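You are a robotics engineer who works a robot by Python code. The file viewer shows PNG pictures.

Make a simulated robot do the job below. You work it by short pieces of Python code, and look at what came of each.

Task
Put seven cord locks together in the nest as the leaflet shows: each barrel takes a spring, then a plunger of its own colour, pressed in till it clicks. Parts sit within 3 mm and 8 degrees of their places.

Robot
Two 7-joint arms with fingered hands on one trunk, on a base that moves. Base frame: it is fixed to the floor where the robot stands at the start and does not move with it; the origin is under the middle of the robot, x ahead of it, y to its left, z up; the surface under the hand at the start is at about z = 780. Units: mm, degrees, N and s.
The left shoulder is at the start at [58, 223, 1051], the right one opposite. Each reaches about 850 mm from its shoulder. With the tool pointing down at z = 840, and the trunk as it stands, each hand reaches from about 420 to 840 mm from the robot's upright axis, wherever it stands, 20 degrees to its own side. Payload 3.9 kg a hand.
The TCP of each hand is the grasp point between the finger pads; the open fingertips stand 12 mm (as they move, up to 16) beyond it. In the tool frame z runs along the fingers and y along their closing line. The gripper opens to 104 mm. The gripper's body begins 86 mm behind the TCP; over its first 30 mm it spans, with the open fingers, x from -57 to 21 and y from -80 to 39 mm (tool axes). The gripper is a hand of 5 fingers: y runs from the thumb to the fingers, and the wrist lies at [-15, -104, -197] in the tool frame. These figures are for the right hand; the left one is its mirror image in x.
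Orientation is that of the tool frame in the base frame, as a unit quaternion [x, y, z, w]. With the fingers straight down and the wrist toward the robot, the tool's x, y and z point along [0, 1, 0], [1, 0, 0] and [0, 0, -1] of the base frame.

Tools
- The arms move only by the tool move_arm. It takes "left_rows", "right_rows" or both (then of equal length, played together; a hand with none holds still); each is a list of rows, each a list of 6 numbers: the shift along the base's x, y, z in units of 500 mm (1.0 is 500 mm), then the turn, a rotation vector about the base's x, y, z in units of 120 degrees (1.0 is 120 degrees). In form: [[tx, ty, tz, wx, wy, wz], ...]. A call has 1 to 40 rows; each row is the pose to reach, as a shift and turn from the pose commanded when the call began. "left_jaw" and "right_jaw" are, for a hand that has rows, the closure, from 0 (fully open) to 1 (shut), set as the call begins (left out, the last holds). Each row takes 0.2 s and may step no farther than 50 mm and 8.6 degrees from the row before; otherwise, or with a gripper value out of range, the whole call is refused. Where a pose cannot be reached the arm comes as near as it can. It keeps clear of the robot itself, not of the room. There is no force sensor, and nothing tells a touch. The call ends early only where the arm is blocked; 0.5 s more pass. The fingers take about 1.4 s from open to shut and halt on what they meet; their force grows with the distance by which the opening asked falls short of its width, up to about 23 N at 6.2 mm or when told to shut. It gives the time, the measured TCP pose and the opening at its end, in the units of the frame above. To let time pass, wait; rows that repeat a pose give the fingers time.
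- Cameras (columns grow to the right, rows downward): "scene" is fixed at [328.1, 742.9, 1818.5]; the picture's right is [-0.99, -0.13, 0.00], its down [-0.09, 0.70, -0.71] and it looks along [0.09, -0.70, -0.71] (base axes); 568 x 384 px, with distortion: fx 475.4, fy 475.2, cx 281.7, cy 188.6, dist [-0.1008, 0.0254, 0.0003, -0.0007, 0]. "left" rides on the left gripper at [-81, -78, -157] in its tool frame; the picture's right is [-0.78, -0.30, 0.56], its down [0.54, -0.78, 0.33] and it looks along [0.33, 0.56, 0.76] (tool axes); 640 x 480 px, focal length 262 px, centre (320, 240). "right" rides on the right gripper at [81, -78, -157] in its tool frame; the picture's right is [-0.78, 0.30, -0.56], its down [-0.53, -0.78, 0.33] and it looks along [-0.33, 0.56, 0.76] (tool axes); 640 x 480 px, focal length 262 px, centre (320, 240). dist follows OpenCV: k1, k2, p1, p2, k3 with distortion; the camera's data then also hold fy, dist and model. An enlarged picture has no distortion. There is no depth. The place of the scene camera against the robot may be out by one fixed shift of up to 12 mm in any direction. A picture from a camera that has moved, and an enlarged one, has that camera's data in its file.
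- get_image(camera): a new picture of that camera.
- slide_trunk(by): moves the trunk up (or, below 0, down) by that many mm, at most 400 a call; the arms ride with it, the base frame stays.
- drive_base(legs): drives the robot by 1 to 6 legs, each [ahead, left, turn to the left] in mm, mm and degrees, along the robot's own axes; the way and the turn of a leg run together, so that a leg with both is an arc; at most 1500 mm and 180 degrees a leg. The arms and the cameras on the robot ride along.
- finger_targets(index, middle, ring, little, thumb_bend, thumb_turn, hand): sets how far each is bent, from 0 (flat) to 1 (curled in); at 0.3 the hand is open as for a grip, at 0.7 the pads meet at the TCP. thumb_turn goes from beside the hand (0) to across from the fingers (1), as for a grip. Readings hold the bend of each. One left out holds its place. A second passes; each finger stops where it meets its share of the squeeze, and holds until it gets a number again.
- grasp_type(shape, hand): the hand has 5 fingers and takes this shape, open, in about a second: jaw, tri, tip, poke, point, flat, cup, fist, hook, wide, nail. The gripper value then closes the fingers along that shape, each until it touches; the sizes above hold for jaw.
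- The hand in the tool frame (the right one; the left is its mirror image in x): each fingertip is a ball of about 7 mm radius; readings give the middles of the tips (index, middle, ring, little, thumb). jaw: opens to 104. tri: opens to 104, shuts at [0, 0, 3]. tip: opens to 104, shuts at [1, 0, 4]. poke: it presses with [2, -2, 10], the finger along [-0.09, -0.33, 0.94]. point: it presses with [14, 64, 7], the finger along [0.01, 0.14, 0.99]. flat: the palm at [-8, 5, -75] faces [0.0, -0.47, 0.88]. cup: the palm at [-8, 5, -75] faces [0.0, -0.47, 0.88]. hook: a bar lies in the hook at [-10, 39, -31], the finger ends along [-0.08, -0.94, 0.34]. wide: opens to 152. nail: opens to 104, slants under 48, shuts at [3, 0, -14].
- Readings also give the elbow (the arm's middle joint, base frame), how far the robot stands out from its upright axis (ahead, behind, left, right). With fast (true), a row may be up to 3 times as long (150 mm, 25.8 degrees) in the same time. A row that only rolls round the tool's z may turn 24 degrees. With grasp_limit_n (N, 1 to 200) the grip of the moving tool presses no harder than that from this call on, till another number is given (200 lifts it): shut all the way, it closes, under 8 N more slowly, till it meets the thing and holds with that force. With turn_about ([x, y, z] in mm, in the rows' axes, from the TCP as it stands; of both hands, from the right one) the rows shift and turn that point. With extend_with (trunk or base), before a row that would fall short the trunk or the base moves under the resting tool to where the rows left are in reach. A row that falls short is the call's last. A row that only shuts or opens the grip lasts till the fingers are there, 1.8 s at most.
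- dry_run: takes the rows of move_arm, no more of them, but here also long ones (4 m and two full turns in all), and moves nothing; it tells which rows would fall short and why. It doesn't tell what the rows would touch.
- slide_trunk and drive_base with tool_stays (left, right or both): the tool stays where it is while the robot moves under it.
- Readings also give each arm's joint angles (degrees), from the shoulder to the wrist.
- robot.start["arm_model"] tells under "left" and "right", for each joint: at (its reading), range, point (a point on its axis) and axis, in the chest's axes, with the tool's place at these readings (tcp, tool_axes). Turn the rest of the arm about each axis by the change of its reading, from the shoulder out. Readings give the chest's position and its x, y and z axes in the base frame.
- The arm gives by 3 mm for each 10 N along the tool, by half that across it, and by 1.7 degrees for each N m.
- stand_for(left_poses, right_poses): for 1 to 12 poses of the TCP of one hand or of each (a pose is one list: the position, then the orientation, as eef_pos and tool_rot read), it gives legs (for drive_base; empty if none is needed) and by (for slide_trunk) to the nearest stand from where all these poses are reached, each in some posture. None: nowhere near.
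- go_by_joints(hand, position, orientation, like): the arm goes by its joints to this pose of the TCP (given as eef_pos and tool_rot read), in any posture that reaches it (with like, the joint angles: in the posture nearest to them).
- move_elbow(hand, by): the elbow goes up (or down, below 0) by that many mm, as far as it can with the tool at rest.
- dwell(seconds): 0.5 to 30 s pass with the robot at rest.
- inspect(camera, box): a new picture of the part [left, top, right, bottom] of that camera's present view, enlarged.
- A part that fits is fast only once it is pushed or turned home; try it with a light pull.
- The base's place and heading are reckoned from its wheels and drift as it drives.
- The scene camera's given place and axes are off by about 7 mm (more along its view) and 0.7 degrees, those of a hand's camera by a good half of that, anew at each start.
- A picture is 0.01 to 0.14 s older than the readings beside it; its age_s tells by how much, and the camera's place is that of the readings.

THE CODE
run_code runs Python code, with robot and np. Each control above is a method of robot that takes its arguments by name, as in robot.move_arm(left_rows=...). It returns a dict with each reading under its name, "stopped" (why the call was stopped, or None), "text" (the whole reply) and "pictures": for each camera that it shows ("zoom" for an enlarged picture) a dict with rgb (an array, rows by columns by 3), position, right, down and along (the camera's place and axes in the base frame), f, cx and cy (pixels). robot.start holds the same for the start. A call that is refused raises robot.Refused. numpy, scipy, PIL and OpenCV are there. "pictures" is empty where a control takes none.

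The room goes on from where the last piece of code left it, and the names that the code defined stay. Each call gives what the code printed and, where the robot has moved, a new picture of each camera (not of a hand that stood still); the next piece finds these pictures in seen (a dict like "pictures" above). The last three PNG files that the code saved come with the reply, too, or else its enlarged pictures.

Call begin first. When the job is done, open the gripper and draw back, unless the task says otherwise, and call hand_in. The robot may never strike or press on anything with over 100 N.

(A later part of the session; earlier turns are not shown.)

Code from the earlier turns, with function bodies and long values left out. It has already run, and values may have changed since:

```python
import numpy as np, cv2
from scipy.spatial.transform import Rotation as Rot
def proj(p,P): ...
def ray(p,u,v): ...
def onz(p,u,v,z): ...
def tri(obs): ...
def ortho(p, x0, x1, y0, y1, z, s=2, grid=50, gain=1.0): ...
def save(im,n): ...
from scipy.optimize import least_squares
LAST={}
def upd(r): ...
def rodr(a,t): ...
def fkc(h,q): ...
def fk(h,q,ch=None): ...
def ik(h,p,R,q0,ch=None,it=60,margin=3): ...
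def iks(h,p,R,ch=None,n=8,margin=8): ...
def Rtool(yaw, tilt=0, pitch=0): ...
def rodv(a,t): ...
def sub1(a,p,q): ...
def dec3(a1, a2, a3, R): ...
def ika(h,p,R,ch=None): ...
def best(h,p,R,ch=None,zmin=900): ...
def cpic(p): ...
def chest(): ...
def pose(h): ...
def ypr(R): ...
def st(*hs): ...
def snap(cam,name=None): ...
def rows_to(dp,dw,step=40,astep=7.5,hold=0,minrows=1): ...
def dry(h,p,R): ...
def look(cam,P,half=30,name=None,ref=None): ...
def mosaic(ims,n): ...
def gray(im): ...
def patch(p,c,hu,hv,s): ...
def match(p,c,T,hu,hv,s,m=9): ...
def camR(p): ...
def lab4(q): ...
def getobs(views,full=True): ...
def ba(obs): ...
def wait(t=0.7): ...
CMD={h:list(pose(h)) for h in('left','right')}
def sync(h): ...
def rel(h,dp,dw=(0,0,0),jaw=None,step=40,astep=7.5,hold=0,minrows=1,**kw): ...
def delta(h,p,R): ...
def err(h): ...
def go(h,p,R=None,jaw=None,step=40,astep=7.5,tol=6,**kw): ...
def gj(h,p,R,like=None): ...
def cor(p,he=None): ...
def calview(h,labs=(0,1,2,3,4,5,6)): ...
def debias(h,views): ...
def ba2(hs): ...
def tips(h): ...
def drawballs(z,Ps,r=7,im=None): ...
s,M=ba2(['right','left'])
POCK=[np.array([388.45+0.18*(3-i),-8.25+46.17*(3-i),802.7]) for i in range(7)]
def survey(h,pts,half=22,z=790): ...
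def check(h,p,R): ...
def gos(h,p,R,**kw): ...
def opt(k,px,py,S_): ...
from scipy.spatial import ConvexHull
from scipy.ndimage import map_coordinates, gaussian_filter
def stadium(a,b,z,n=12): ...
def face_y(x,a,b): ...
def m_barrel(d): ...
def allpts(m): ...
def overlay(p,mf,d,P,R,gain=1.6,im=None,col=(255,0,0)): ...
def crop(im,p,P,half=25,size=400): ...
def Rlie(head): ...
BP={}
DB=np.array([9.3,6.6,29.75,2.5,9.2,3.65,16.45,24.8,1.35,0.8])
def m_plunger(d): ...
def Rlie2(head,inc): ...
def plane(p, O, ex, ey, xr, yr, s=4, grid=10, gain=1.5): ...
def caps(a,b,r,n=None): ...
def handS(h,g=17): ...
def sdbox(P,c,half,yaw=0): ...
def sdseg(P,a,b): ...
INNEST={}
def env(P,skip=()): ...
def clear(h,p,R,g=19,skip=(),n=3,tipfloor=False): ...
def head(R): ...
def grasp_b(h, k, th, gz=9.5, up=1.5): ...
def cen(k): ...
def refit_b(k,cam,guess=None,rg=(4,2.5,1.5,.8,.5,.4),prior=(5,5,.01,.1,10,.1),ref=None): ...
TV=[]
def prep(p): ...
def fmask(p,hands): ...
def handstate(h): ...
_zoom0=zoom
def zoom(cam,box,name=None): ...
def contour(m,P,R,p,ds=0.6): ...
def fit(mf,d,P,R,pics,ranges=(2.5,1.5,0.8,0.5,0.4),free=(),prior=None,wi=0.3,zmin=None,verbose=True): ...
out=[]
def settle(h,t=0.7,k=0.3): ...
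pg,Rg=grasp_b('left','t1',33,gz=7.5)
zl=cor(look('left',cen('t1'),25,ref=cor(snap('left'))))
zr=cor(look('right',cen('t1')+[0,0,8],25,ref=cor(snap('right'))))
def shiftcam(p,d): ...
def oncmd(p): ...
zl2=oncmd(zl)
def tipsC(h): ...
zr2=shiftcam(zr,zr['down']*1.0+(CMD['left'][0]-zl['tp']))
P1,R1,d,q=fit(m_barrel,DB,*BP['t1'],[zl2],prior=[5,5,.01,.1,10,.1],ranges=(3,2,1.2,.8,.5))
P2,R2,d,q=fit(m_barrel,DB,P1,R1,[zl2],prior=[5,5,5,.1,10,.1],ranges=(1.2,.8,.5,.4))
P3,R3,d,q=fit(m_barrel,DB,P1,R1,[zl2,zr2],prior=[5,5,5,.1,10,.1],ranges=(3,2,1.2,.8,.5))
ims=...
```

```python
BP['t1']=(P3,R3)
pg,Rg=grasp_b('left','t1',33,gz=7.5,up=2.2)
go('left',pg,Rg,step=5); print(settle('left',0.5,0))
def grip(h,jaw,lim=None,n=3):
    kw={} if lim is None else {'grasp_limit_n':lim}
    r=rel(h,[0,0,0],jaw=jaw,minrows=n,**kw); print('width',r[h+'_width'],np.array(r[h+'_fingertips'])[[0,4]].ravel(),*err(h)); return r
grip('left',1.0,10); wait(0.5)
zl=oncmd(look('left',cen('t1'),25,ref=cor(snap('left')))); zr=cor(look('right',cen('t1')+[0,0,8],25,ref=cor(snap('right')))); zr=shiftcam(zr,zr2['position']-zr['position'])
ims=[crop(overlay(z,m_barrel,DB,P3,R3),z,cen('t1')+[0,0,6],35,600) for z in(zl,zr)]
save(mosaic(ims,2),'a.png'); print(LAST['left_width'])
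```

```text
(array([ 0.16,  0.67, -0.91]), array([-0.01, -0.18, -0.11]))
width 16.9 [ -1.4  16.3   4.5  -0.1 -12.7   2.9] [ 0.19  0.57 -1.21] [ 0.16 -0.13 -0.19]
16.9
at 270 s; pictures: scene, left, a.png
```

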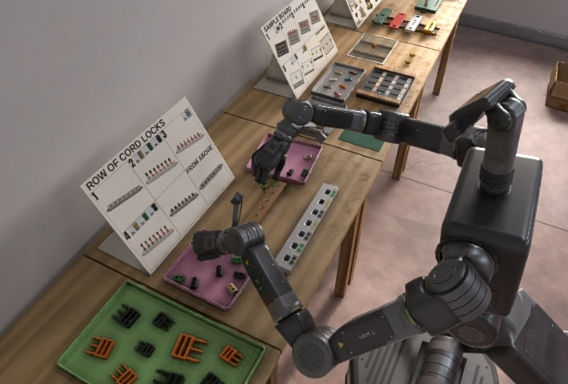

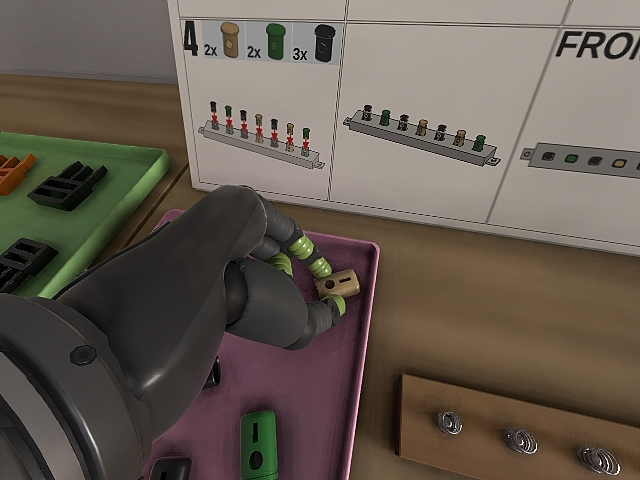

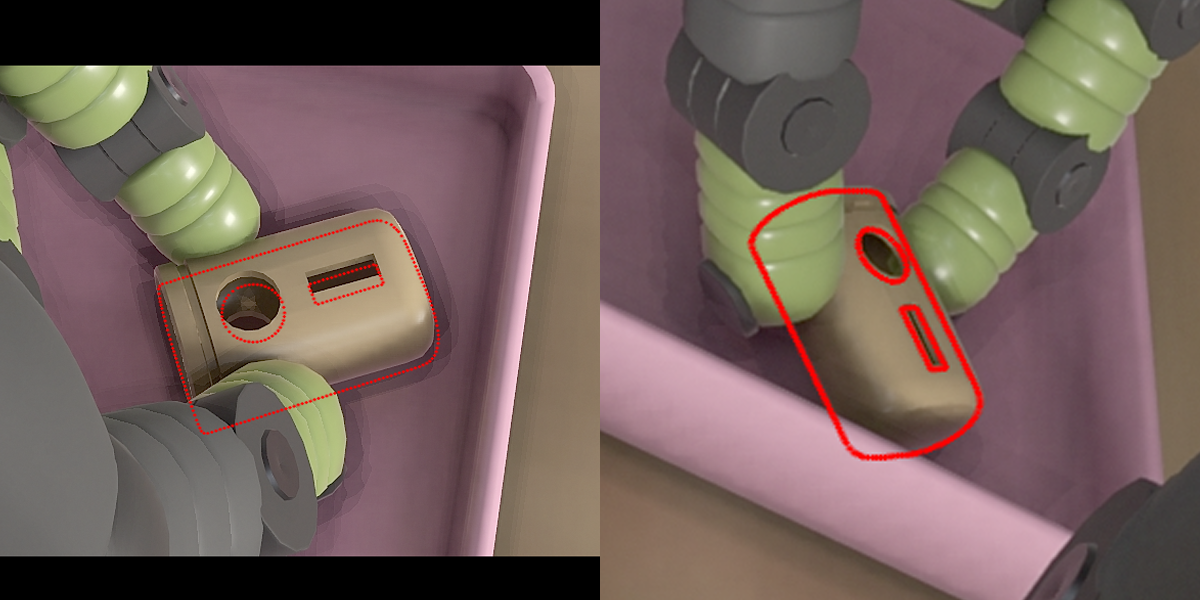

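```python
def totool(h,P,R): p,Q=CMD[h]; return Q.T@(P-p),Q.T@R
def toworld(h,T): p,Q=CMD[h]; return p+Q@T[0],Q@T[1]
def tool_for(T,P,R): Q=R@T[1].T; return P-Q@T[0],Q
HOLD={'left':totool('left',P3,R3)}
def inhand(h,mf,d,other=None,rg=(3,2,1.2,.8,.5,.4),prior=(2,2,2,6,6,6),name='a.png',wi=0.3,off=-12):
    P,R=toworld(h,HOLD[h]); c=P+R[:,2]*off
    z=oncmd(look(h,c,22,ref=cor(snap(h))))
    P1,R1,_,q=fit(mf,d,P,R,[z],prior=prior,ranges=rg,wi=wi,verbose=False)
    T=totool(h,P1,R1); print('inhand',T[0],'d',T[0]-HOLD[h][0],'rot',np.degrees(Rot.from_matrix(R.T@R1).as_rotvec()),'inl %.2f n %d'%(q,fit.n),'w',LAST[h+'_width'])
    im=crop(overlay(z,mf,d,P1,R1),z,c,26,520)
    if name: save(im,name)
    return T,im,z
DB=DB*1.012
go('left',pg+[0,0,10],Rg,step=5); go('left',pg+[0,0,70],Rg,step=20); settle('left')
T,im,z=inhand('left',m_barrel,DB)
```

```text
inhand [7.39 1.46 0.66] d [-0.1   1.46 -0.4 ] rot [ 0.82 -1.16 -0.39] inl 0.71 n 196 w 16.9
at 273 s; pictures: scene, left, a.png
```

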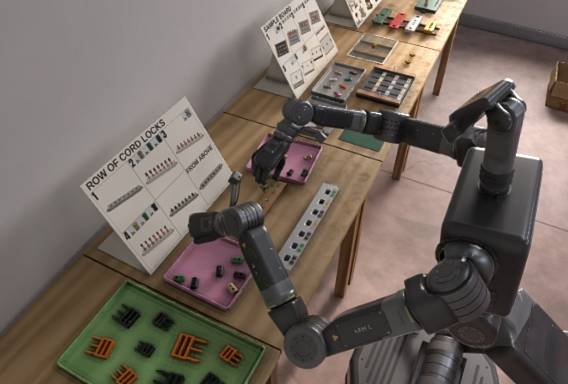

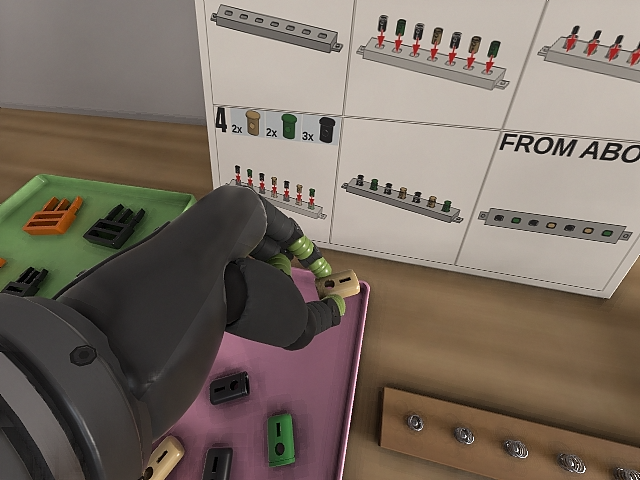

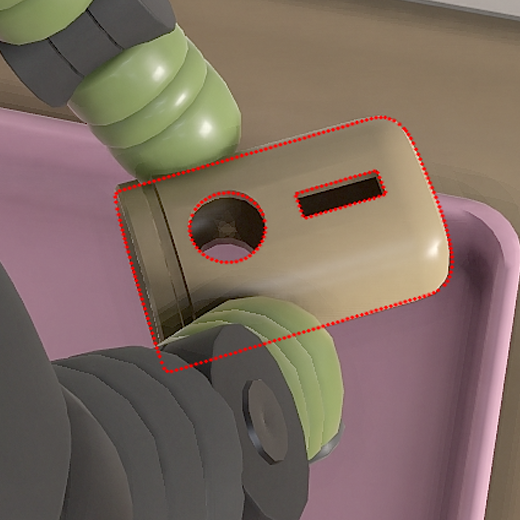

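```python
def camof(h,P,R):
    raw=dict(hand=h,position=P+R@M[h][0],f=261.9,cx=320,cy=240); raw['right'],raw['down'],raw['along']=(R@M[h][1]).T
    return cor(raw)
def handdist(a,b):
    A=np.vstack(list(handS(a[0]).values()));B=np.vstack(list(handS(b[0]).values()))
    PA=A[:,:3]@a[2].T+a[1];PB=B[:,:3]@b[2].T+b[1]
    return (np.linalg.norm(PA[:,None]-PB[None],axis=2)-A[:,3:4]-B[:,3]).min()
def findobs(h,tg,az,el,dist,other=None,n=3,minc=25):
    d=np.array([np.cos(np.radians(el))*np.cos(np.radians(az)),np.cos(np.radians(el))*np.sin(np.radians(az)),np.sin(np.radians(el))]); C=tg+d*dist; out=[]; sg=1 if h=='right' else -1
    for yaw in range(0,151,15):
        for tilt in(-45,-30,-15,0,15,30):
            for pit in(-45,-30,-15,0,15):
                R=Rtool(sg*yaw,sg*tilt,pit); P=C-R@M[h][0]; u,v=proj(camof(h,P,R),tg)[0]
                if h=='left': u=640-u
                if not(90<u<520 and 70<v<400 and(u<250 or v<135)): continue
                mg,q=best(h,P,R,zmin=880)
                if mg<12: continue
                c=clear(h,P,R,n=1)[0][0]
                if c<minc: continue
                hd=handdist((h,P,R),other) if other else 999
                if hd<45: continue
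                out.append((round(min(mg,35)-np.hypot(u-320,v-240)/15),yaw,tilt,pit,P.round(0),round(mg),round(u),round(v),c,round(hd)))
    out.sort(key=lambda x:-x[0]); return out[:n]
HOLD['left']=T
def upright(h,i,zt):
    best_=None
    for a in(90.2,-89.8):
        Ro=Rot.from_euler('z',a,degrees=True).as_matrix(); P,R=tool_for(HOLD[h],np.r_[POCK[i][:2],zt],Ro)
        if R[1,1]*(1 if h=='right' else -1)>0: return P,R
P,R=upright('left',3,838); print(P,ypr(R),best('left',P,R))
for az,el,ds in((-90,35,280),(-70,35,280),(-50,40,280),(-70,45,260)):
    print(az,el,ds)
    for o in findobs('right',POCK[3]+[0,0,10],az,el,ds,('left',P,R)): print('  ',o)
```

```text
[383.94  -6.96 832.07] [-87.53 -57.8   -2.18] (np.float64(12.13672057465817), array([ 66.81,  36.1 , -80.46, 131.86,   9.02, -59.7 ,  -6.45]))
-90 35 280
   (30, 90, -15, -30, array([442., -91., 859.]), 53, 247, 253, 43.9, 68)
   (30, 120, 30, -15, array([448., -69., 900.]), 54, 239, 223, 94.6, 58)
   (29, 75, -30, -30, array([ 448., -102.,  849.]), 50, 227, 260, 35.9, 81)
-70 35 280
   (29, 135, 30, -15, array([481., -45., 900.]), 37, 233, 204, 84.0, 77)
   (28, 120, 15, -15, array([506., -66., 868.]), 38, 243, 176, 44.8, 102)
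   (27, 90, -30, -30, array([489., -77., 849.]), 37, 206, 261, 39.8, 100)
-50 40 280
   (19, 150, 30, 0, array([533.,  -4., 898.]), 28, 243, 129, 75.5, 110)
   (4, 135, 30, -15, array([540.,   6., 920.]), 16, 167, 133, 94.2, 135)
   (4, 150, 30, -15, array([494.,   4., 920.]), 13, 200, 193, 97.0, 93)
-70 45 260
   (30, 90, -30, -15, array([456., -64., 842.]), 38, 249, 247, 43.3, 61)
   (29, 135, 15, -15, array([449., -19., 891.]), 34, 234, 250, 84.8, 46)
   (28, 135, 15, 15, array([514., -69., 852.]), 43, 317, 130, 35.3, 80)
at 273 s; pictures: none, as the robot has not moved
```

```python
def pathclear(h,p,R,skip=(),g=19):
    p0,R0=CMD[h]; dp,dw=delta(h,p,R); o='left' if h=='right' else 'right'; n=int(max(np.linalg.norm(dp)/15,np.degrees(np.linalg.norm(dw))/5))+2; w=(999,);hd=999
    for t in np.linspace(0,1,n)[1:]:
        P=p0+t*dp;Q=Rot.from_rotvec(t*dw).as_matrix()@R0
        c=clear(h,P,Q,g,skip,1)[0]; w=min(w,c); hd=min(hd,handdist((h,P,Q),(o,*CMD[o])))
    return w,round(hd)
def gos(h,p,R,skip=(),minc=12,**kw):
    p=np.asarray(p,float); w,hd=pathclear(h,p,R,skip)
    if w[0]<minc or hd<20: raise RuntimeError('path too near: %s hands %s'%(w,hd))
    ok,t=check(h,p,R)
    if not ok: raise RuntimeError(t[:600])
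    return go(h,p,R,**kw)
def obspose(h,tg,az=-75,el=36,dist=290,y=(105,0,-22)):
    sg=1 if h=='right' else -1; az*=sg
    d=np.array([np.cos(np.radians(el))*np.cos(np.radians(az)),np.cos(np.radians(el))*np.sin(np.radians(az)),np.sin(np.radians(el))]); R=Rtool(sg*y[0],sg*y[1],y[2])
    return tg+d*dist-R@M[h][0],R
del BP['t1']
Po,Ro=obspose('right',POCK[3]+[0,0,10]); print(Po,proj(camof('right',Po,Ro),POCK[3]),best('right',Po,Ro)[0])
gos('right',Po+[0,-60,20],Ro)
gos('left',[500,170,900],Rtool(-20,0)); st('left')
gos('left',[400,60,890],Rtool(-88,-45)); st('left')
P,R=upright('left',3,845); gos('left',P,R); gos('right',Po,Ro); st(); print(settle('left'),settle('right',0.5))
T,im,zl=inhand('left',m_barrel,DB,name=None)
Pb,Rb=toworld('left',T)
zr=oncmd(look('right',POCK[3]+[0,0,15],38,ref=cor(snap('right'))))
save(mosaic([im,crop(overlay(zr,m_barrel,DB,Pb,Rb),zr,POCK[3]+[0,0,18],38,520)],2),'a.png')
```

```text
[493.9  -86.55 867.12] [[222.97 212.09]] 38.94980988905445
left [501.64 170.85 900.3 ] ypr [-19.93   0.26  -0.01] w 15.6 q [70.4, 36.1, -39.6, 102.1, 52.6, -90.9, 24.5] stop None
left [400.33  60.61 890.7 ] ypr [-87.93 -44.86  -0.27] w 0.0 q [65.0, 42.7, -53.7, 132.1, 47.7, -67.2, -24.8] stop None
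left [382.83  -5.31 840.5 ] ypr [-87.28 -57.81  -2.71] w 0.0 q [52.3, 32.5, -64.1, 133.1, 12.8, -63.1, -22.2] stop None
right [493.41 -87.2  866.5 ] ypr [105.09  -0.16 -22.03] w 16.4 q [77.8, 21.8, -47.3, 54.8, 111.8, -92.7, -75.8] stop None
(array([-1.13,  1.42,  1.33]), array([-0.28, -0.02, -0.19])) (array([ 0.12, -1.18, -1.82]), array([0.02, 0.05, 0.07]))
inhand [ 4.71 -0.32  1.7 ] d [-2.68 -1.78  1.04] rot [14.23 -1.1   4.  ] inl 0.62 n 66 w 0.0
at 284 s; pictures: scene, right, left, a.png
```

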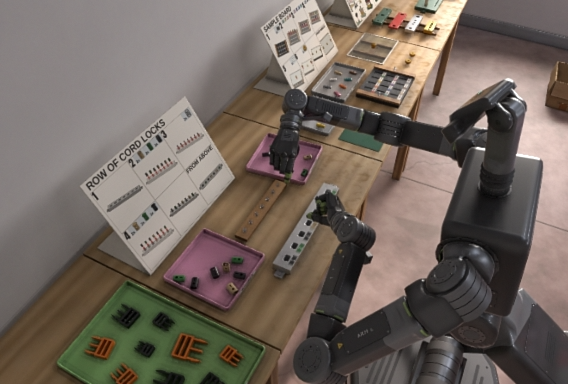

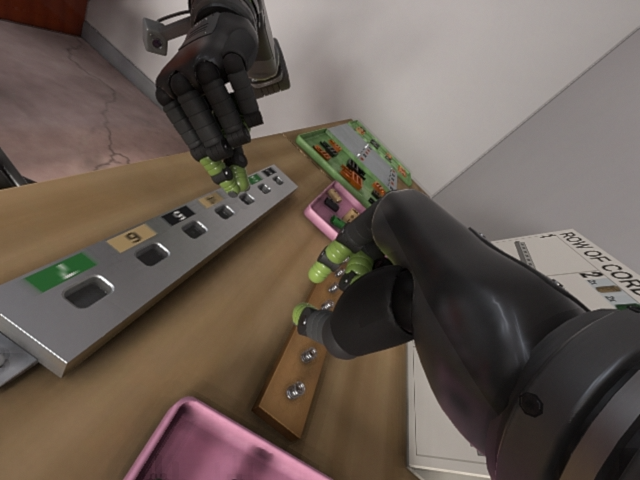

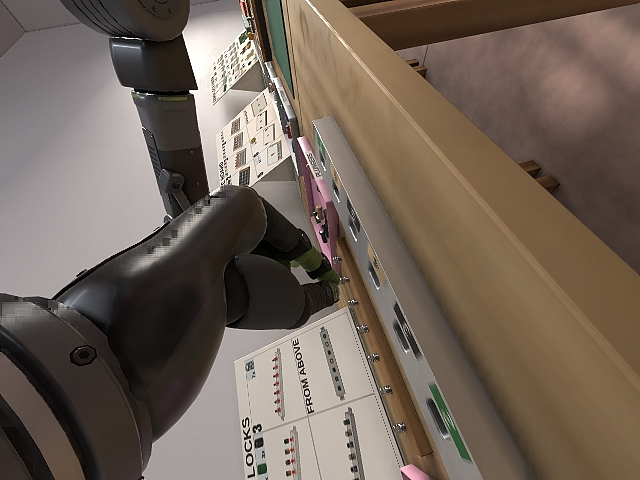

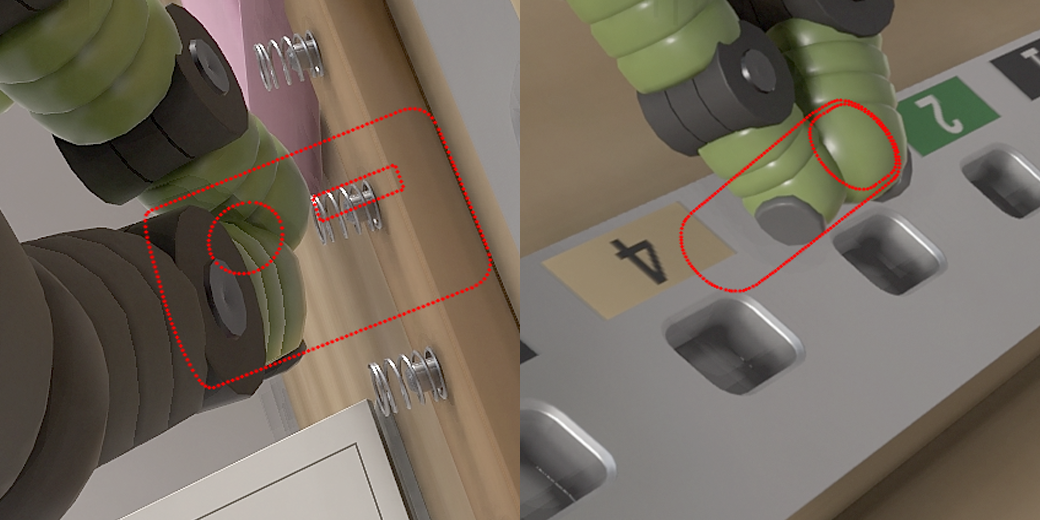

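```python
gos('left',[400,60,900],Rtool(-88,-40),jaw=0.73)
R=Rtool(-45,-15,0); gos('left',np.array([540,235,790])-R@np.array([-75,30,130]),R); settle('left')
pl=cor(snap('left')); z=oncmd(look('left',[550,232,795],100,ref=pl))
save(ortho(z,420,720,100,360,795,s=3,grid=20,gain=1.3),'a.png')
```

```text
at 288 s; pictures: scene, left, a.png
```

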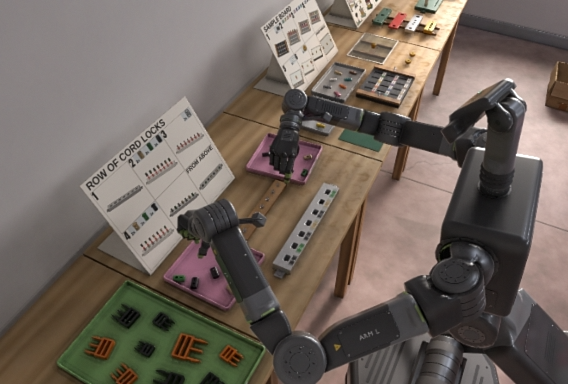

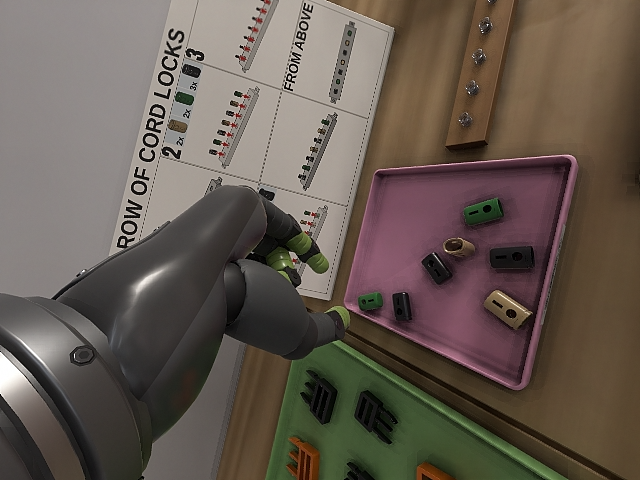

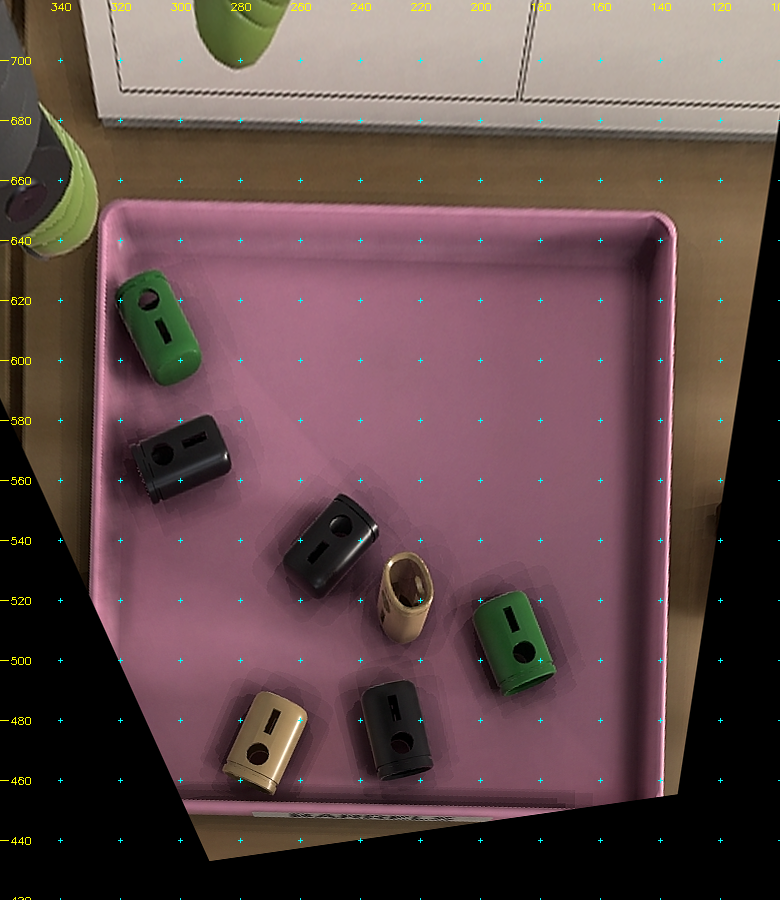

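```python
ref=cor(snap('left'))
P1,R1,z2,q=refit_b('k2','left',(np.array([547.5,241.5,792.3]),Rlie(-38)),ref=ref); BP['k2']=(P1,R1); im0=crop(overlay(z2,m_barrel,DB,P1,R1),z2,cen('k2'),25,500)
Pt=onz(z,*proj(z,[526.5,224,795])[0],815.4); print(Pt)
zz=oncmd(look('left',Pt-[0,0,12],22,ref=ref))
P1,R1,_,q=fit(m_barrel,DB,Pt,np.eye(3),[zz],prior=[5,5,.01,.1,.1,15],ranges=(3,2,1.2,.8,.5,.4)); print(P1,np.degrees(Rot.from_matrix(R1).as_rotvec()))
save(mosaic([im0,crop(overlay(zz,m_barrel,DB,P1,R1),zz,Pt-[0,0,12],22,500)],2),'a.png')
UP=(P1,R1)
```

```text
k2 [550.9  240.16 792.3 ] -41.6 moved [ 3.4  -1.34 -0.  ] inl 0.63
[517.69 226.35 815.4 ]
fit n=254 inl=0.65 sd [0.05 0.03 0.01 0.08 0.08 0.75]
[517.36 226.14 815.4 ] [ 0.02  0.03 25.22]
at 288 s; pictures: a.png
```

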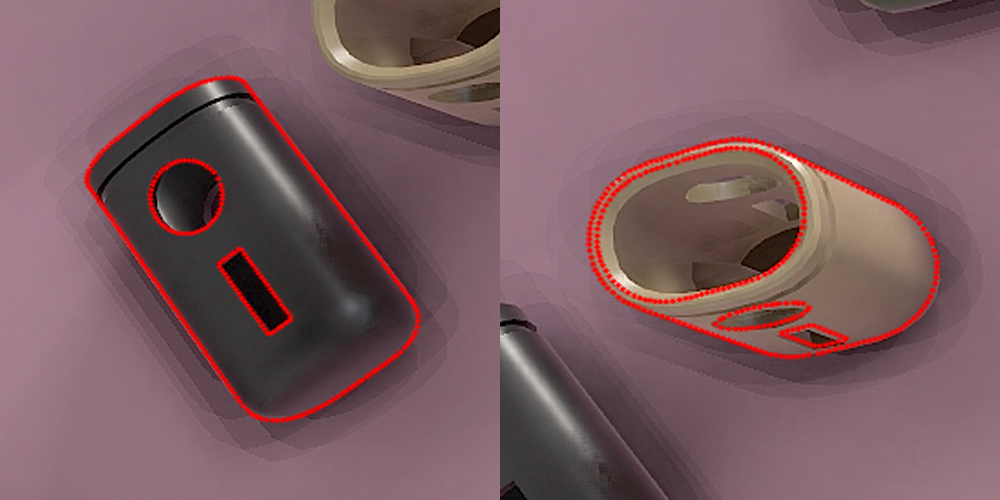

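```python
def grasp_up(h,P,R,yaw,gz=9.3,dy=0.8):
    Rt=Rtool(yaw,0); return P-[0,0,gz]-Rt[:,2]*3.3-Rt[:,1]*dy,Rt
pg,Rg=grasp_up('left',*UP,-64.8); print(clear('left',pg,Rg,19))
gos('left',pg+[0,0,30],Rg,jaw=0.76); print(settle('left'))
zz=oncmd(look('left',UP[0]-[0,0,12],22,ref=cor(snap('left'))))
P1,R1,_,q=fit(m_barrel,DB,*UP,[zz],prior=[5,5,.01,.1,.1,15],ranges=(3,2,1.2,.8,.5,.4)); a=np.degrees(Rot.from_matrix(R1).as_rotvec()); print(P1,a)
P2,R2,_,q=fit(m_barrel,DB,P1,R1,[zz],prior=[5,5,5,.1,.1,15],ranges=(1.2,.8,.5,.4)); print(P2)
save(crop(drawballs(zz,tipsC('left')[[0,4]],im=overlay(zz,m_barrel,DB,P1,R1)),zz,P1-[0,0,5],32,600),'a.png')
```

```text
[(8.0, 'tips', 'g2'), (8.9, 'idx', 'g2'), (13.5, 'tips', 'k3')]
(array([-0.31,  1.19, -0.5 ]), array([-0.23, -0.34,  0.14]))
fit n=230 inl=0.62 sd [0.05 0.04 0.01 0.08 0.08 0.8 ]
[518.76 226.87 815.4 ] [ 0.06  0.05 22.68]
fit n=231 inl=0.77 sd [0.28 0.1  0.49 0.08 0.08 0.75]
[517.45 227.33 817.73]
at 290 s; pictures: scene, left, a.png
```

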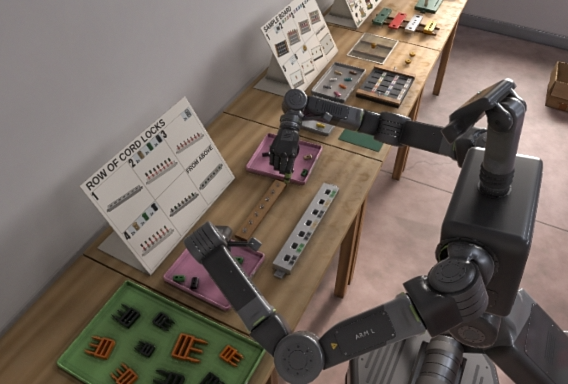

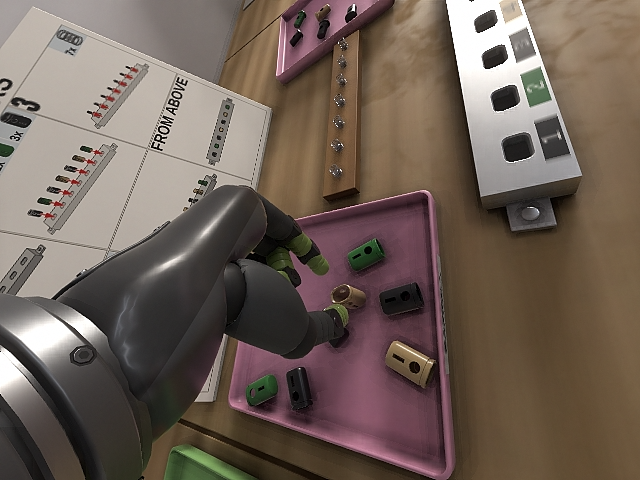

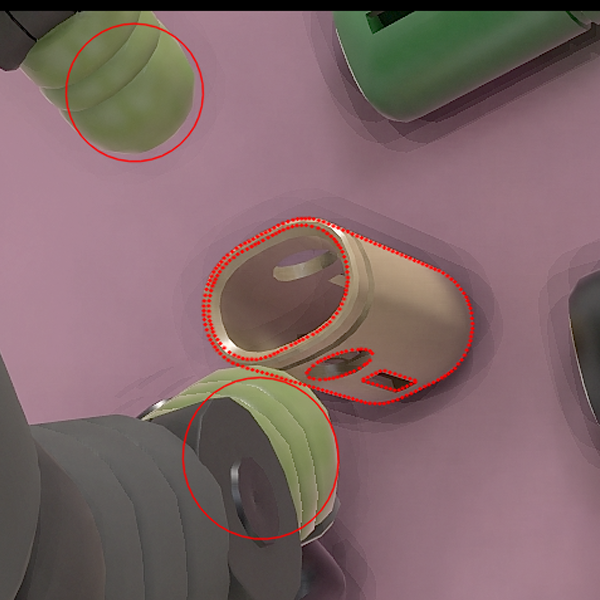

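```python
PIN={'left':np.array([0.5,1.2,3.3]),'right':np.array([0.,0.,3.3])}
UP=(np.array([518.2,227.05,816.3]),Rot.from_euler('z',23.5,degrees=True).as_matrix())
Rg=Rtool(-66.5,0); pg=UP[0]-[0,0,9.3]-Rg@PIN['left']
go('left',pg,Rg,step=8); wait(0.5)
grip('left',1.0,5); HOLD['left']=totool('left',*UP)
go('left',pg+[0,0,3],Rg,step=5)
ims=[]
for i in range(4):
    T,im,z=inhand('left',m_barrel,DB,name=None); ims.append(im); print(LAST['clock'],np.array(LAST['left_fingertips'])[[0,4]].ravel()); wait(4)
save(mosaic(ims,2),'a.png')
```

```text
width 7.1 [ -0.8  11.3   4.2  -0.4 -13.3   2.8] [-0.16 -0.7  -0.3 ] [0.17 0.19 0.24]
inhand [ 0.1  -0.71 -6.08] d [-0.4  -1.91 -0.08] rot [ 0.52 -0.18 -0.23] inl 0.67 n 140 w 7.1
294.8 [ -0.8  11.3   4.2  -0.4 -13.3   2.8]
inhand [-0.   -0.75 -6.14] d [-0.5  -1.95 -0.14] rot [ 0.53 -0.37 -0.35] inl 0.67 n 140 w 7.1
298.8 [ -0.8  11.3   4.2  -0.4 -13.3   2.8]
inhand [-0.   -0.76 -6.14] d [-0.5  -1.96 -0.14] rot [ 0.51 -0.37 -0.36] inl 0.68 n 139 w 7.1
302.8 [ -0.8  11.3   4.2  -0.4 -13.3   2.8]
inhand [ 0.26  0.11 -6.45] d [-0.24 -1.09 -0.45] rot [ 2.57 -0.44 -1.16] inl 0.69 n 150 w 7.6
306.8 [ -0.7  12.    4.8  -0.4 -13.3   2.8]
at 311 s; pictures: scene, left, a.png
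```

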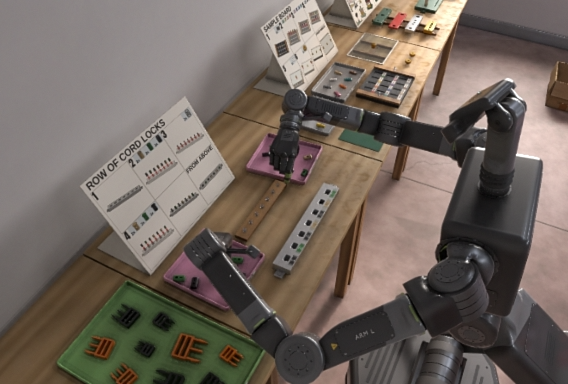

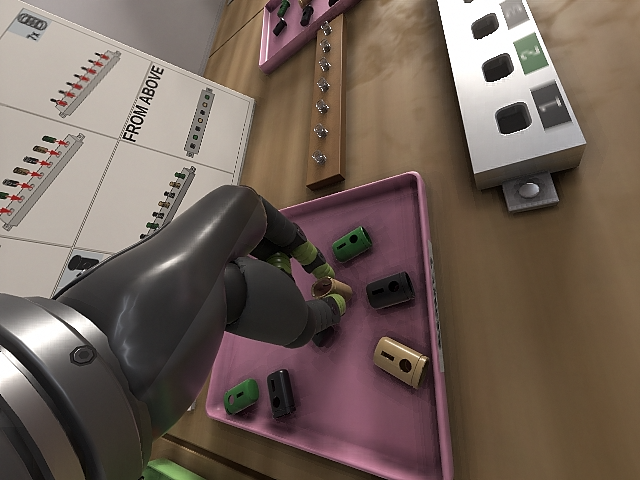

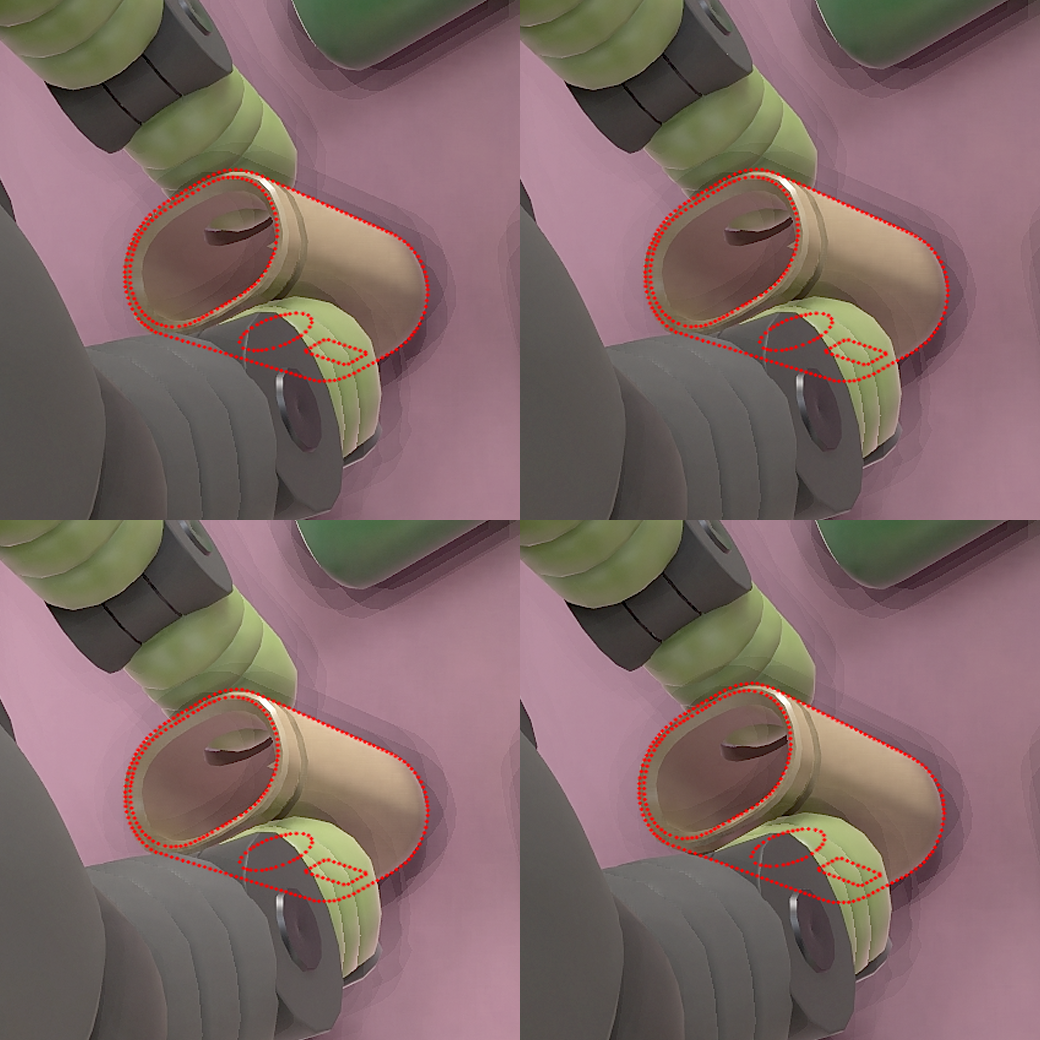

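```python
ims=[]
for i in range(2):
    T,im,z=inhand('left',m_barrel,DB,name=None); ims.append(im); print(LAST['clock'],np.array(LAST['left_fingertips'])[[0,4]].ravel()); wait(4)
HOLD['left']=T
go('left',pg+[0,0,40],Rg,step=15); T,im,z=inhand('left',m_barrel,DB,name=None); ims.append(im)
gos('left',pg+[0,0,40],Rtool(-10,0)); T,im,z=inhand('left',m_barrel,DB,name=None); ims.append(im); print(LAST['clock'],np.array(LAST['left_fingertips'])[[0,4]].ravel())
save(mosaic(ims,2),'a.png')
```

```text
inhand [-0.38 -0.55 -6.23] d [-0.88 -1.75 -0.23] rot [ 1.34  0.28 -1.2 ] inl 0.66 n 143 w 7.8
310.8 [ -1.5  11.    3.9  -0.4 -13.3   2.8]
inhand [ 0.17 -0.08 -5.87] d [-0.33 -1.28  0.13] rot [ 1.67 -0.6   0.3 ] inl 0.65 n 144 w 4.3
314.8 [ -0.9  11.5   4.6  -0.9 -13.2   4.5]
inhand [-0.29 -0.5  -5.51] d [-0.46 -0.42  0.36] rot [-1.39  1.09  1.04] inl 0.74 n 141 w 5.1
inhand [-0.42 -0.69 -5.78] d [-0.59 -0.61  0.09] rot [-1.29  1.14  1.26] inl 0.81 n 139 w 5.1
321.8 [ -1.   10.8   5.   -1.2 -13.3   4.8]
at 322 s; pictures: scene, left, a.png
```

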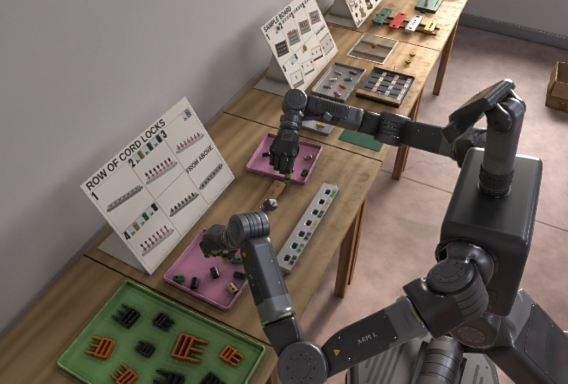

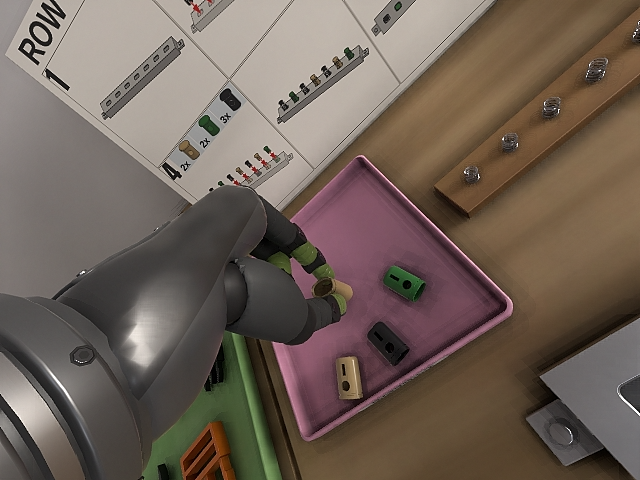

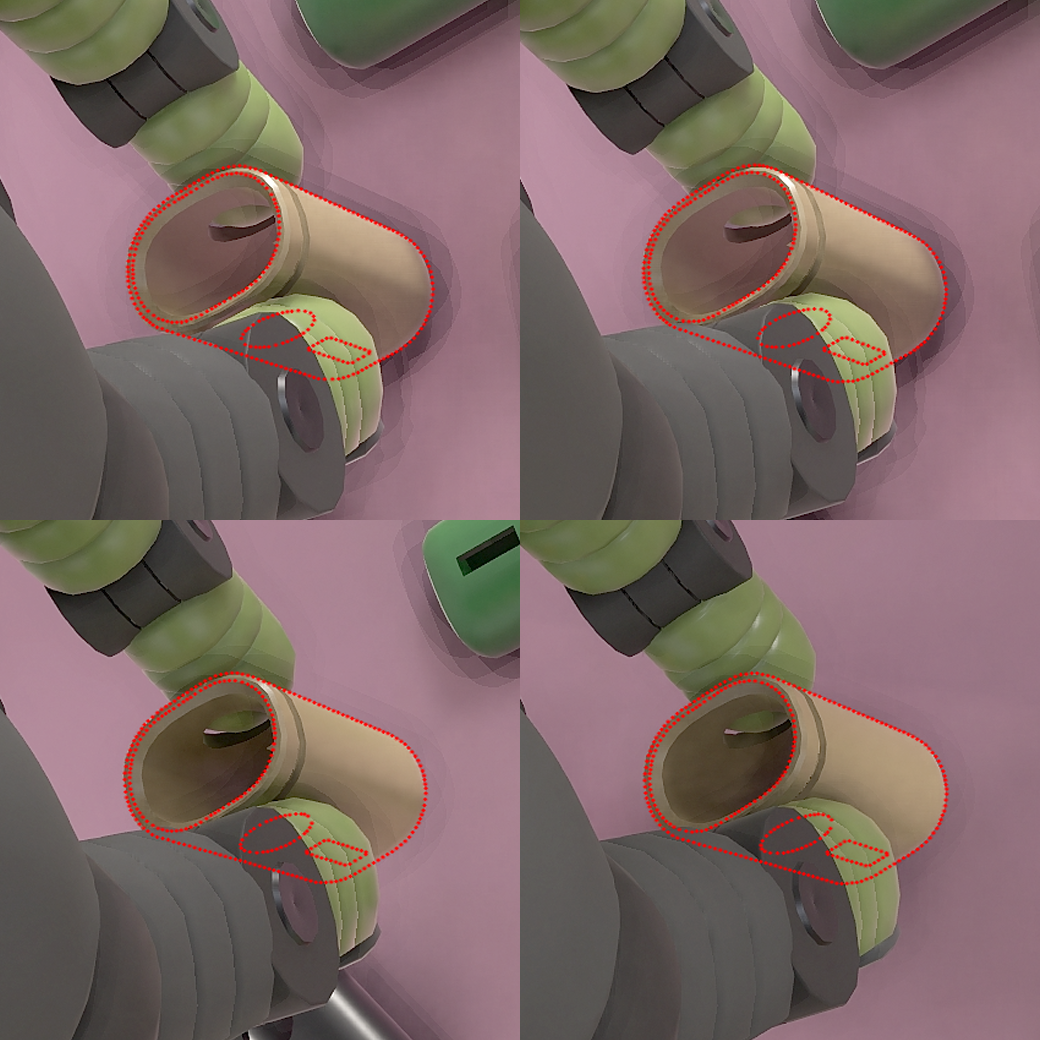

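```python
HOLD['left']=T
def upright(h,i,zt,near=None):
    near=CMD[h][1] if near is None else near; c=[]
    for a in(90.2,-89.8):
        Ro=Rot.from_euler('z',a,degrees=True).as_matrix(); P,R=tool_for(HOLD[h],np.r_[POCK[i][:2],zt],Ro)
        c.append((np.linalg.norm(Rot.from_matrix(R@near.T).as_rotvec()),P,R))
    c.sort(key=lambda x:x[0]); return c[0][1:]
def ring(i,k=0):
    t=np.linspace(0,np.pi/2,7); a,b,r=(11.15,8.4,5.0) if k==0 else (9.95,7.25,3.8)
    q=np.vstack([np.c_[sx*(b-r+r*np.cos(t)),sy*(a-r+r*np.sin(t))][::sx*sy] for sx,sy in((1,1),(-1,1),(-1,-1),(1,-1))])
    return np.c_[q,np.full(len(q),-1.2*k)]+POCK[i]
def drawpoly(z,im,Pts,col=(0,255,255)):
    cv2.polylines(im,[np.round((proj(z,Pts)-.5)*8).astype(np.int32)],True,col,1,cv2.LINE_AA,3); return im
P,R=upright('left',3,846); print(P,ypr(R))
gos('left',[440,120,860],R); print(LAST['left_width']); gos('left',P,R); st('left'); print(settle('left'))
T,im,zl=inhand('left',m_barrel,DB,name=None); HOLD['left']=T
Pb,Rb=toworld('left',T); print(Pb,Rb[:,2])
zl=oncmd(look('left',POCK[3]+[0,0,15],38,ref=cor(snap('left')))); zr=oncmd(look('right',POCK[3]+[0,0,15],38,ref=cor(snap('right'))))
save(mosaic([crop(drawpoly(z,overlay(z,m_barrel,DB,Pb,Rb),ring(3)),z,POCK[3]+[0,0,18],36,600) for z in(zl,zr)],2),'a.png')
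```

```text
[389.19  -7.8  840.23] [-1.36 -0.52 -0.36]
5.1
left [390.45  -8.24 840.4 ] ypr [-1.53 -0.7  -0.2 ] w 5.1 q [74.3, 15.4, -67.3, 115.2, 33.2, -109.2, 75.5] stop None
(array([ 1.29, -0.54,  0.17]), array([ 0.02,  0.13, -0.17]))
inhand [-1.42 -1.53 -6.82] d [-1.   -0.83 -1.04] rot [-1.25 -1.   -3.25] inl 0.78 n 138 w 5.1
[387.98  -9.4  847.08] [-0.02 -0.02  1.  ]
at 326 s; pictures: scene, left, a.png
```

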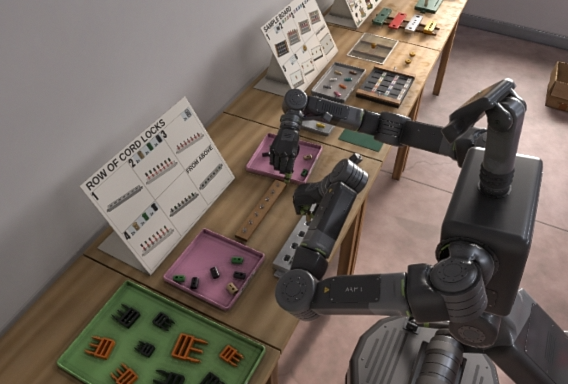

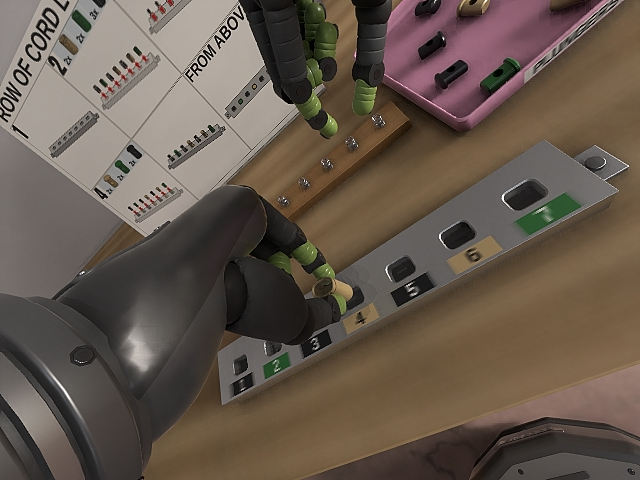

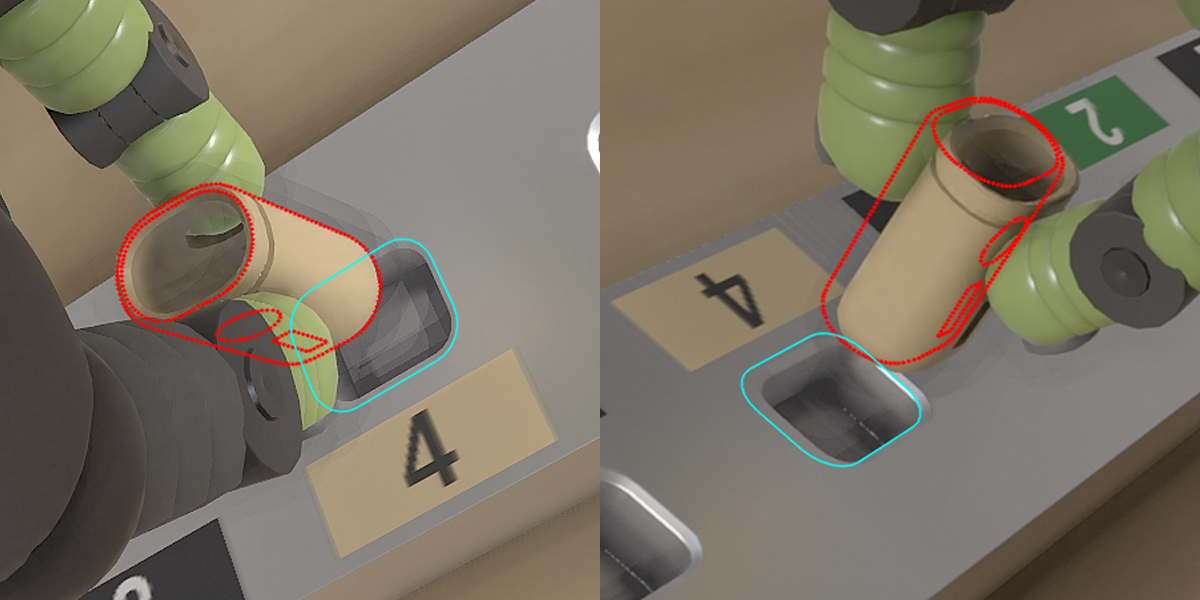

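```python
def labrect(i): return POCK[i]+np.array([[-24,-15.95,0],[-12,-15.95,0],[-12,15.95,0],[-24,15.95,0]])
def regnest(p,avoid=(),verbose=True):
    X=[];D=[]
    for i in range(7):
        c=labrect(i)
        for a,b in zip(c,np.roll(c,-1,0)):
            n=int(np.linalg.norm(b-a)); t=np.linspace(0.06,0.94,n)[:,None]; X.append(a+t*(b-a)); D.append(np.tile((b-a)/np.linalg.norm(b-a),(n,1)))
    X=np.vstack(X);D=np.vstack(D); p['_far']=1e4; m=fmask(p,p['hands']); m=cv2.dilate(m,np.ones((9,9),np.uint8))
    for i,top in list(INNEST.items())+list(avoid):
        B=np.vstack([stadium(11.5,9,z) for z in(802,top+1)])[:,[1,0,2]]+[POCK[i][0],POCK[i][1],0]; uv=proj(p,B)
        if np.abs(uv).max()<5000: cv2.fillPoly(m,[cv2.convexHull(uv.astype(np.int32))],1)
    im=prep(p); H,W=im.shape[:2]; d=np.zeros(3)
    for rg in(3,2,1,.6,.4):
        q=shiftcam(p,d); uv=proj(q,X); T_=proj(q,X+D*0.1)-uv; N=T_[:,::-1]*[1,-1]; N/=np.linalg.norm(N,axis=1)[:,None]+1e-9
        ok=(uv[:,0]>6)&(uv[:,1]>6)&(uv[:,0]<W-6)&(uv[:,1]<H-6); ok[ok]=m[uv[ok,1].astype(int),uv[ok,0].astype(int)]==0
        if ok.sum()<15: print('regnest: too few'); return p
        uv,N,Xs=uv[ok],N[ok],X[ok]; sc=p['f']/np.median((Xs-p['position'])@p['along'])
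        t=np.arange(-rg*sc-1.5,rg*sc+1.51,0.25); G=uv[:,None,:]+t[None,:,None]*N[:,None,:]
        V=np.stack([map_coordinates(im[...,c],[G[...,1]-.5,G[...,0]-.5],order=1,mode='nearest') for c in range(3)],-1)*[0.6,1.5,1.5]
        g=np.linalg.norm(V[:,6:]-V[:,:-6],axis=-1); tt=t[3:-3]; k=(np.sqrt(g)*np.exp(-.5*(tt/(rg*sc*1.5))**2)).argmax(1); gs=g[np.arange(len(g)),k]
        tg=uv+tt[k][:,None]*N; w=(gs>0.06)*1.
        s=least_squares(lambda x:np.r_[w*((proj(shiftcam(p,x),Xs)-tg)*N).sum(1)/sc,x*0.25],d,loss='cauchy',f_scale=0.25*rg); d=s.x
    if verbose: print('reg',p['hand'],d,'n',int(w.sum()),'inl %.2f'%(np.abs(s.fun[:-3][w>0])<.15).mean())
    q=shiftcam(p,d); q['shift']=d; q['hands']={h:((v[0]+d,v[1],v[2]) if h==p['hand'] else v) for h,v in p['hands'].items()}; return q
def nestview(i,h,mf,d,off=-12,wi=0.3,zc=15,half=38,name='a.png',prior=(2,2,2,5,5,5),zmin=803.5,top=0):
    o='left' if h=='right' else 'right'; c=POCK[i]+[0,0,zc]
    P,R=toworld(h,HOLD[h]); Z=[]
    for cam in(h,o):
        z=oncmd(look(cam,c+[-4,0,0],half,ref=cor(snap(cam)))); z=regnest(z,[(i,P[2]+top)]); Z.append(z)
    sh=Z[0].get('shift',np.zeros(3)); Z[1]['hands'][h]=Z[0]['hands'][h]
    P1,R1,_,q=fit(mf,d,P+sh,R,Z,prior=prior,ranges=(2.5,1.5,1,.7,.5),wi=wi,verbose=False,zmin=zmin)
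    ims=[]
    for z in Z:
        im=drawpoly(z,overlay(z,mf,d,P1,R1),ring(i)); drawpoly(z,im,labrect(i)); ims.append(crop(im,z,c,half-2,560))
    if name: save(mosaic(ims,2),name)
    yaw=(np.degrees(np.arctan2(R1[1,0],R1[0,0]))-90.2+90)%180-90
    print('part rel. pocket',P1-POCK[i],'lean',np.degrees(R1[:2,2]),'yaw %.1f'%yaw,'inl %.2f n %d'%(q,fit.n),'w',LAST[h+'_width'])
    HOLD[h]=totool(h,P1,R1)   # includes the local offset to the nest
    return P1,R1,ims
P1,R1,_=nestview(3,'left',m_barrel,DB)
```

```text
reg left [-0.12 -0.06 -0.37] n 182 inl 0.93
reg right [-0.55 -1.95 -0.08] n 186 inl 0.82
part rel. pocket [ 0.66 -0.08 42.42] lean [0.14 0.01] yaw -0.7 inl 0.65 n 365 w 5.1
at 326 s; pictures: a.png
```

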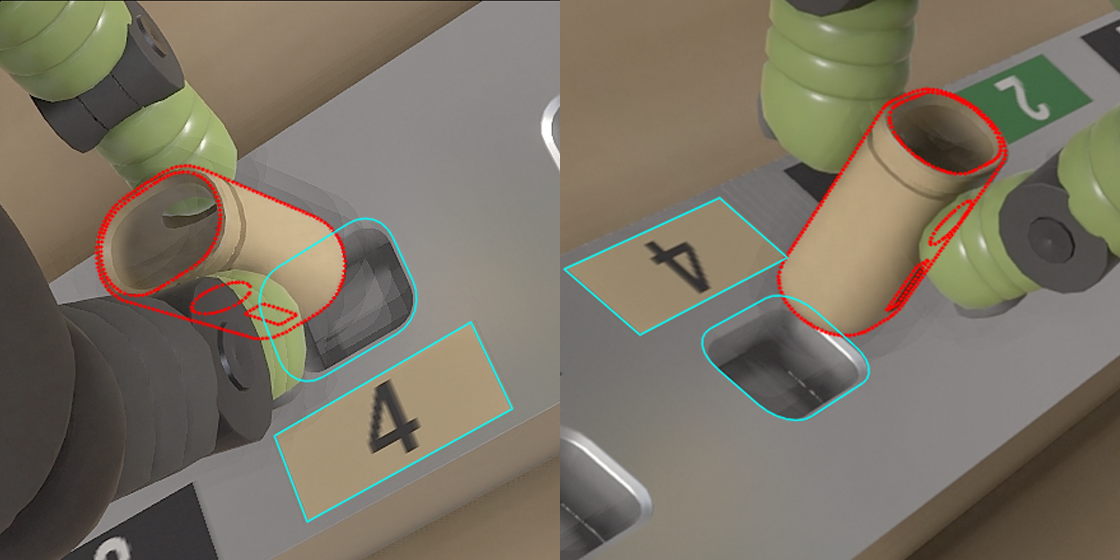

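```python
P,R=upright('left',3,835); go('left',P,R,step=8)
P,R=upright('left',3,822.5); go('left',P,R,step=3); print(settle('left',0.5,0))
P1,R1,ims=nestview(3,'left',m_barrel,DB,name=None)
if np.linalg.norm((P1-POCK[3])[:2])<1.5 and P1[2]<824:
    grip('left',0.79); wait(0.5); go('left',P+[0,0,35],R,step=10); settle('left')
    Z=[regnest(oncmd(look(cam,POCK[3]+[-4,0,8],30,ref=cor(snap(cam)))),[(3,820)]) for cam in('left','right')]
    save(mosaic(ims+[crop((255*(z['rgb']/255.)**(1/1.5)).astype(np.uint8),z,POCK[3]+[0,0,8],25,560) for z in Z],2),'a.png')
else: save(mosaic(ims,2),'a.png')
```

```text
(array([ 0.15, -0.11,  1.64]), array([ 0.06,  0.32, -0.24]))
reg left [-0.37 -0.07 -0.31] n 116 inl 0.89
reg right [-0.67 -1.91 -0.3 ] n 150 inl 0.91
part rel. pocket [ 0.68  0.25 20.44] lean [1.61 0.31] yaw 1.4 inl 0.72 n 243 w 4.8
width 20.1 [  0.5  18.8   4.3  -0.3 -19.4   2.2] [ 0.07 -0.46 -0.16] [ 0.04  0.48 -0.24]
reg left [-0.37  0.14 -0.71] n 117 inl 0.86
reg right [-0.67 -1.78 -0.26] n 376 inl 0.69
at 333 s; pictures: scene, left, a.png
```

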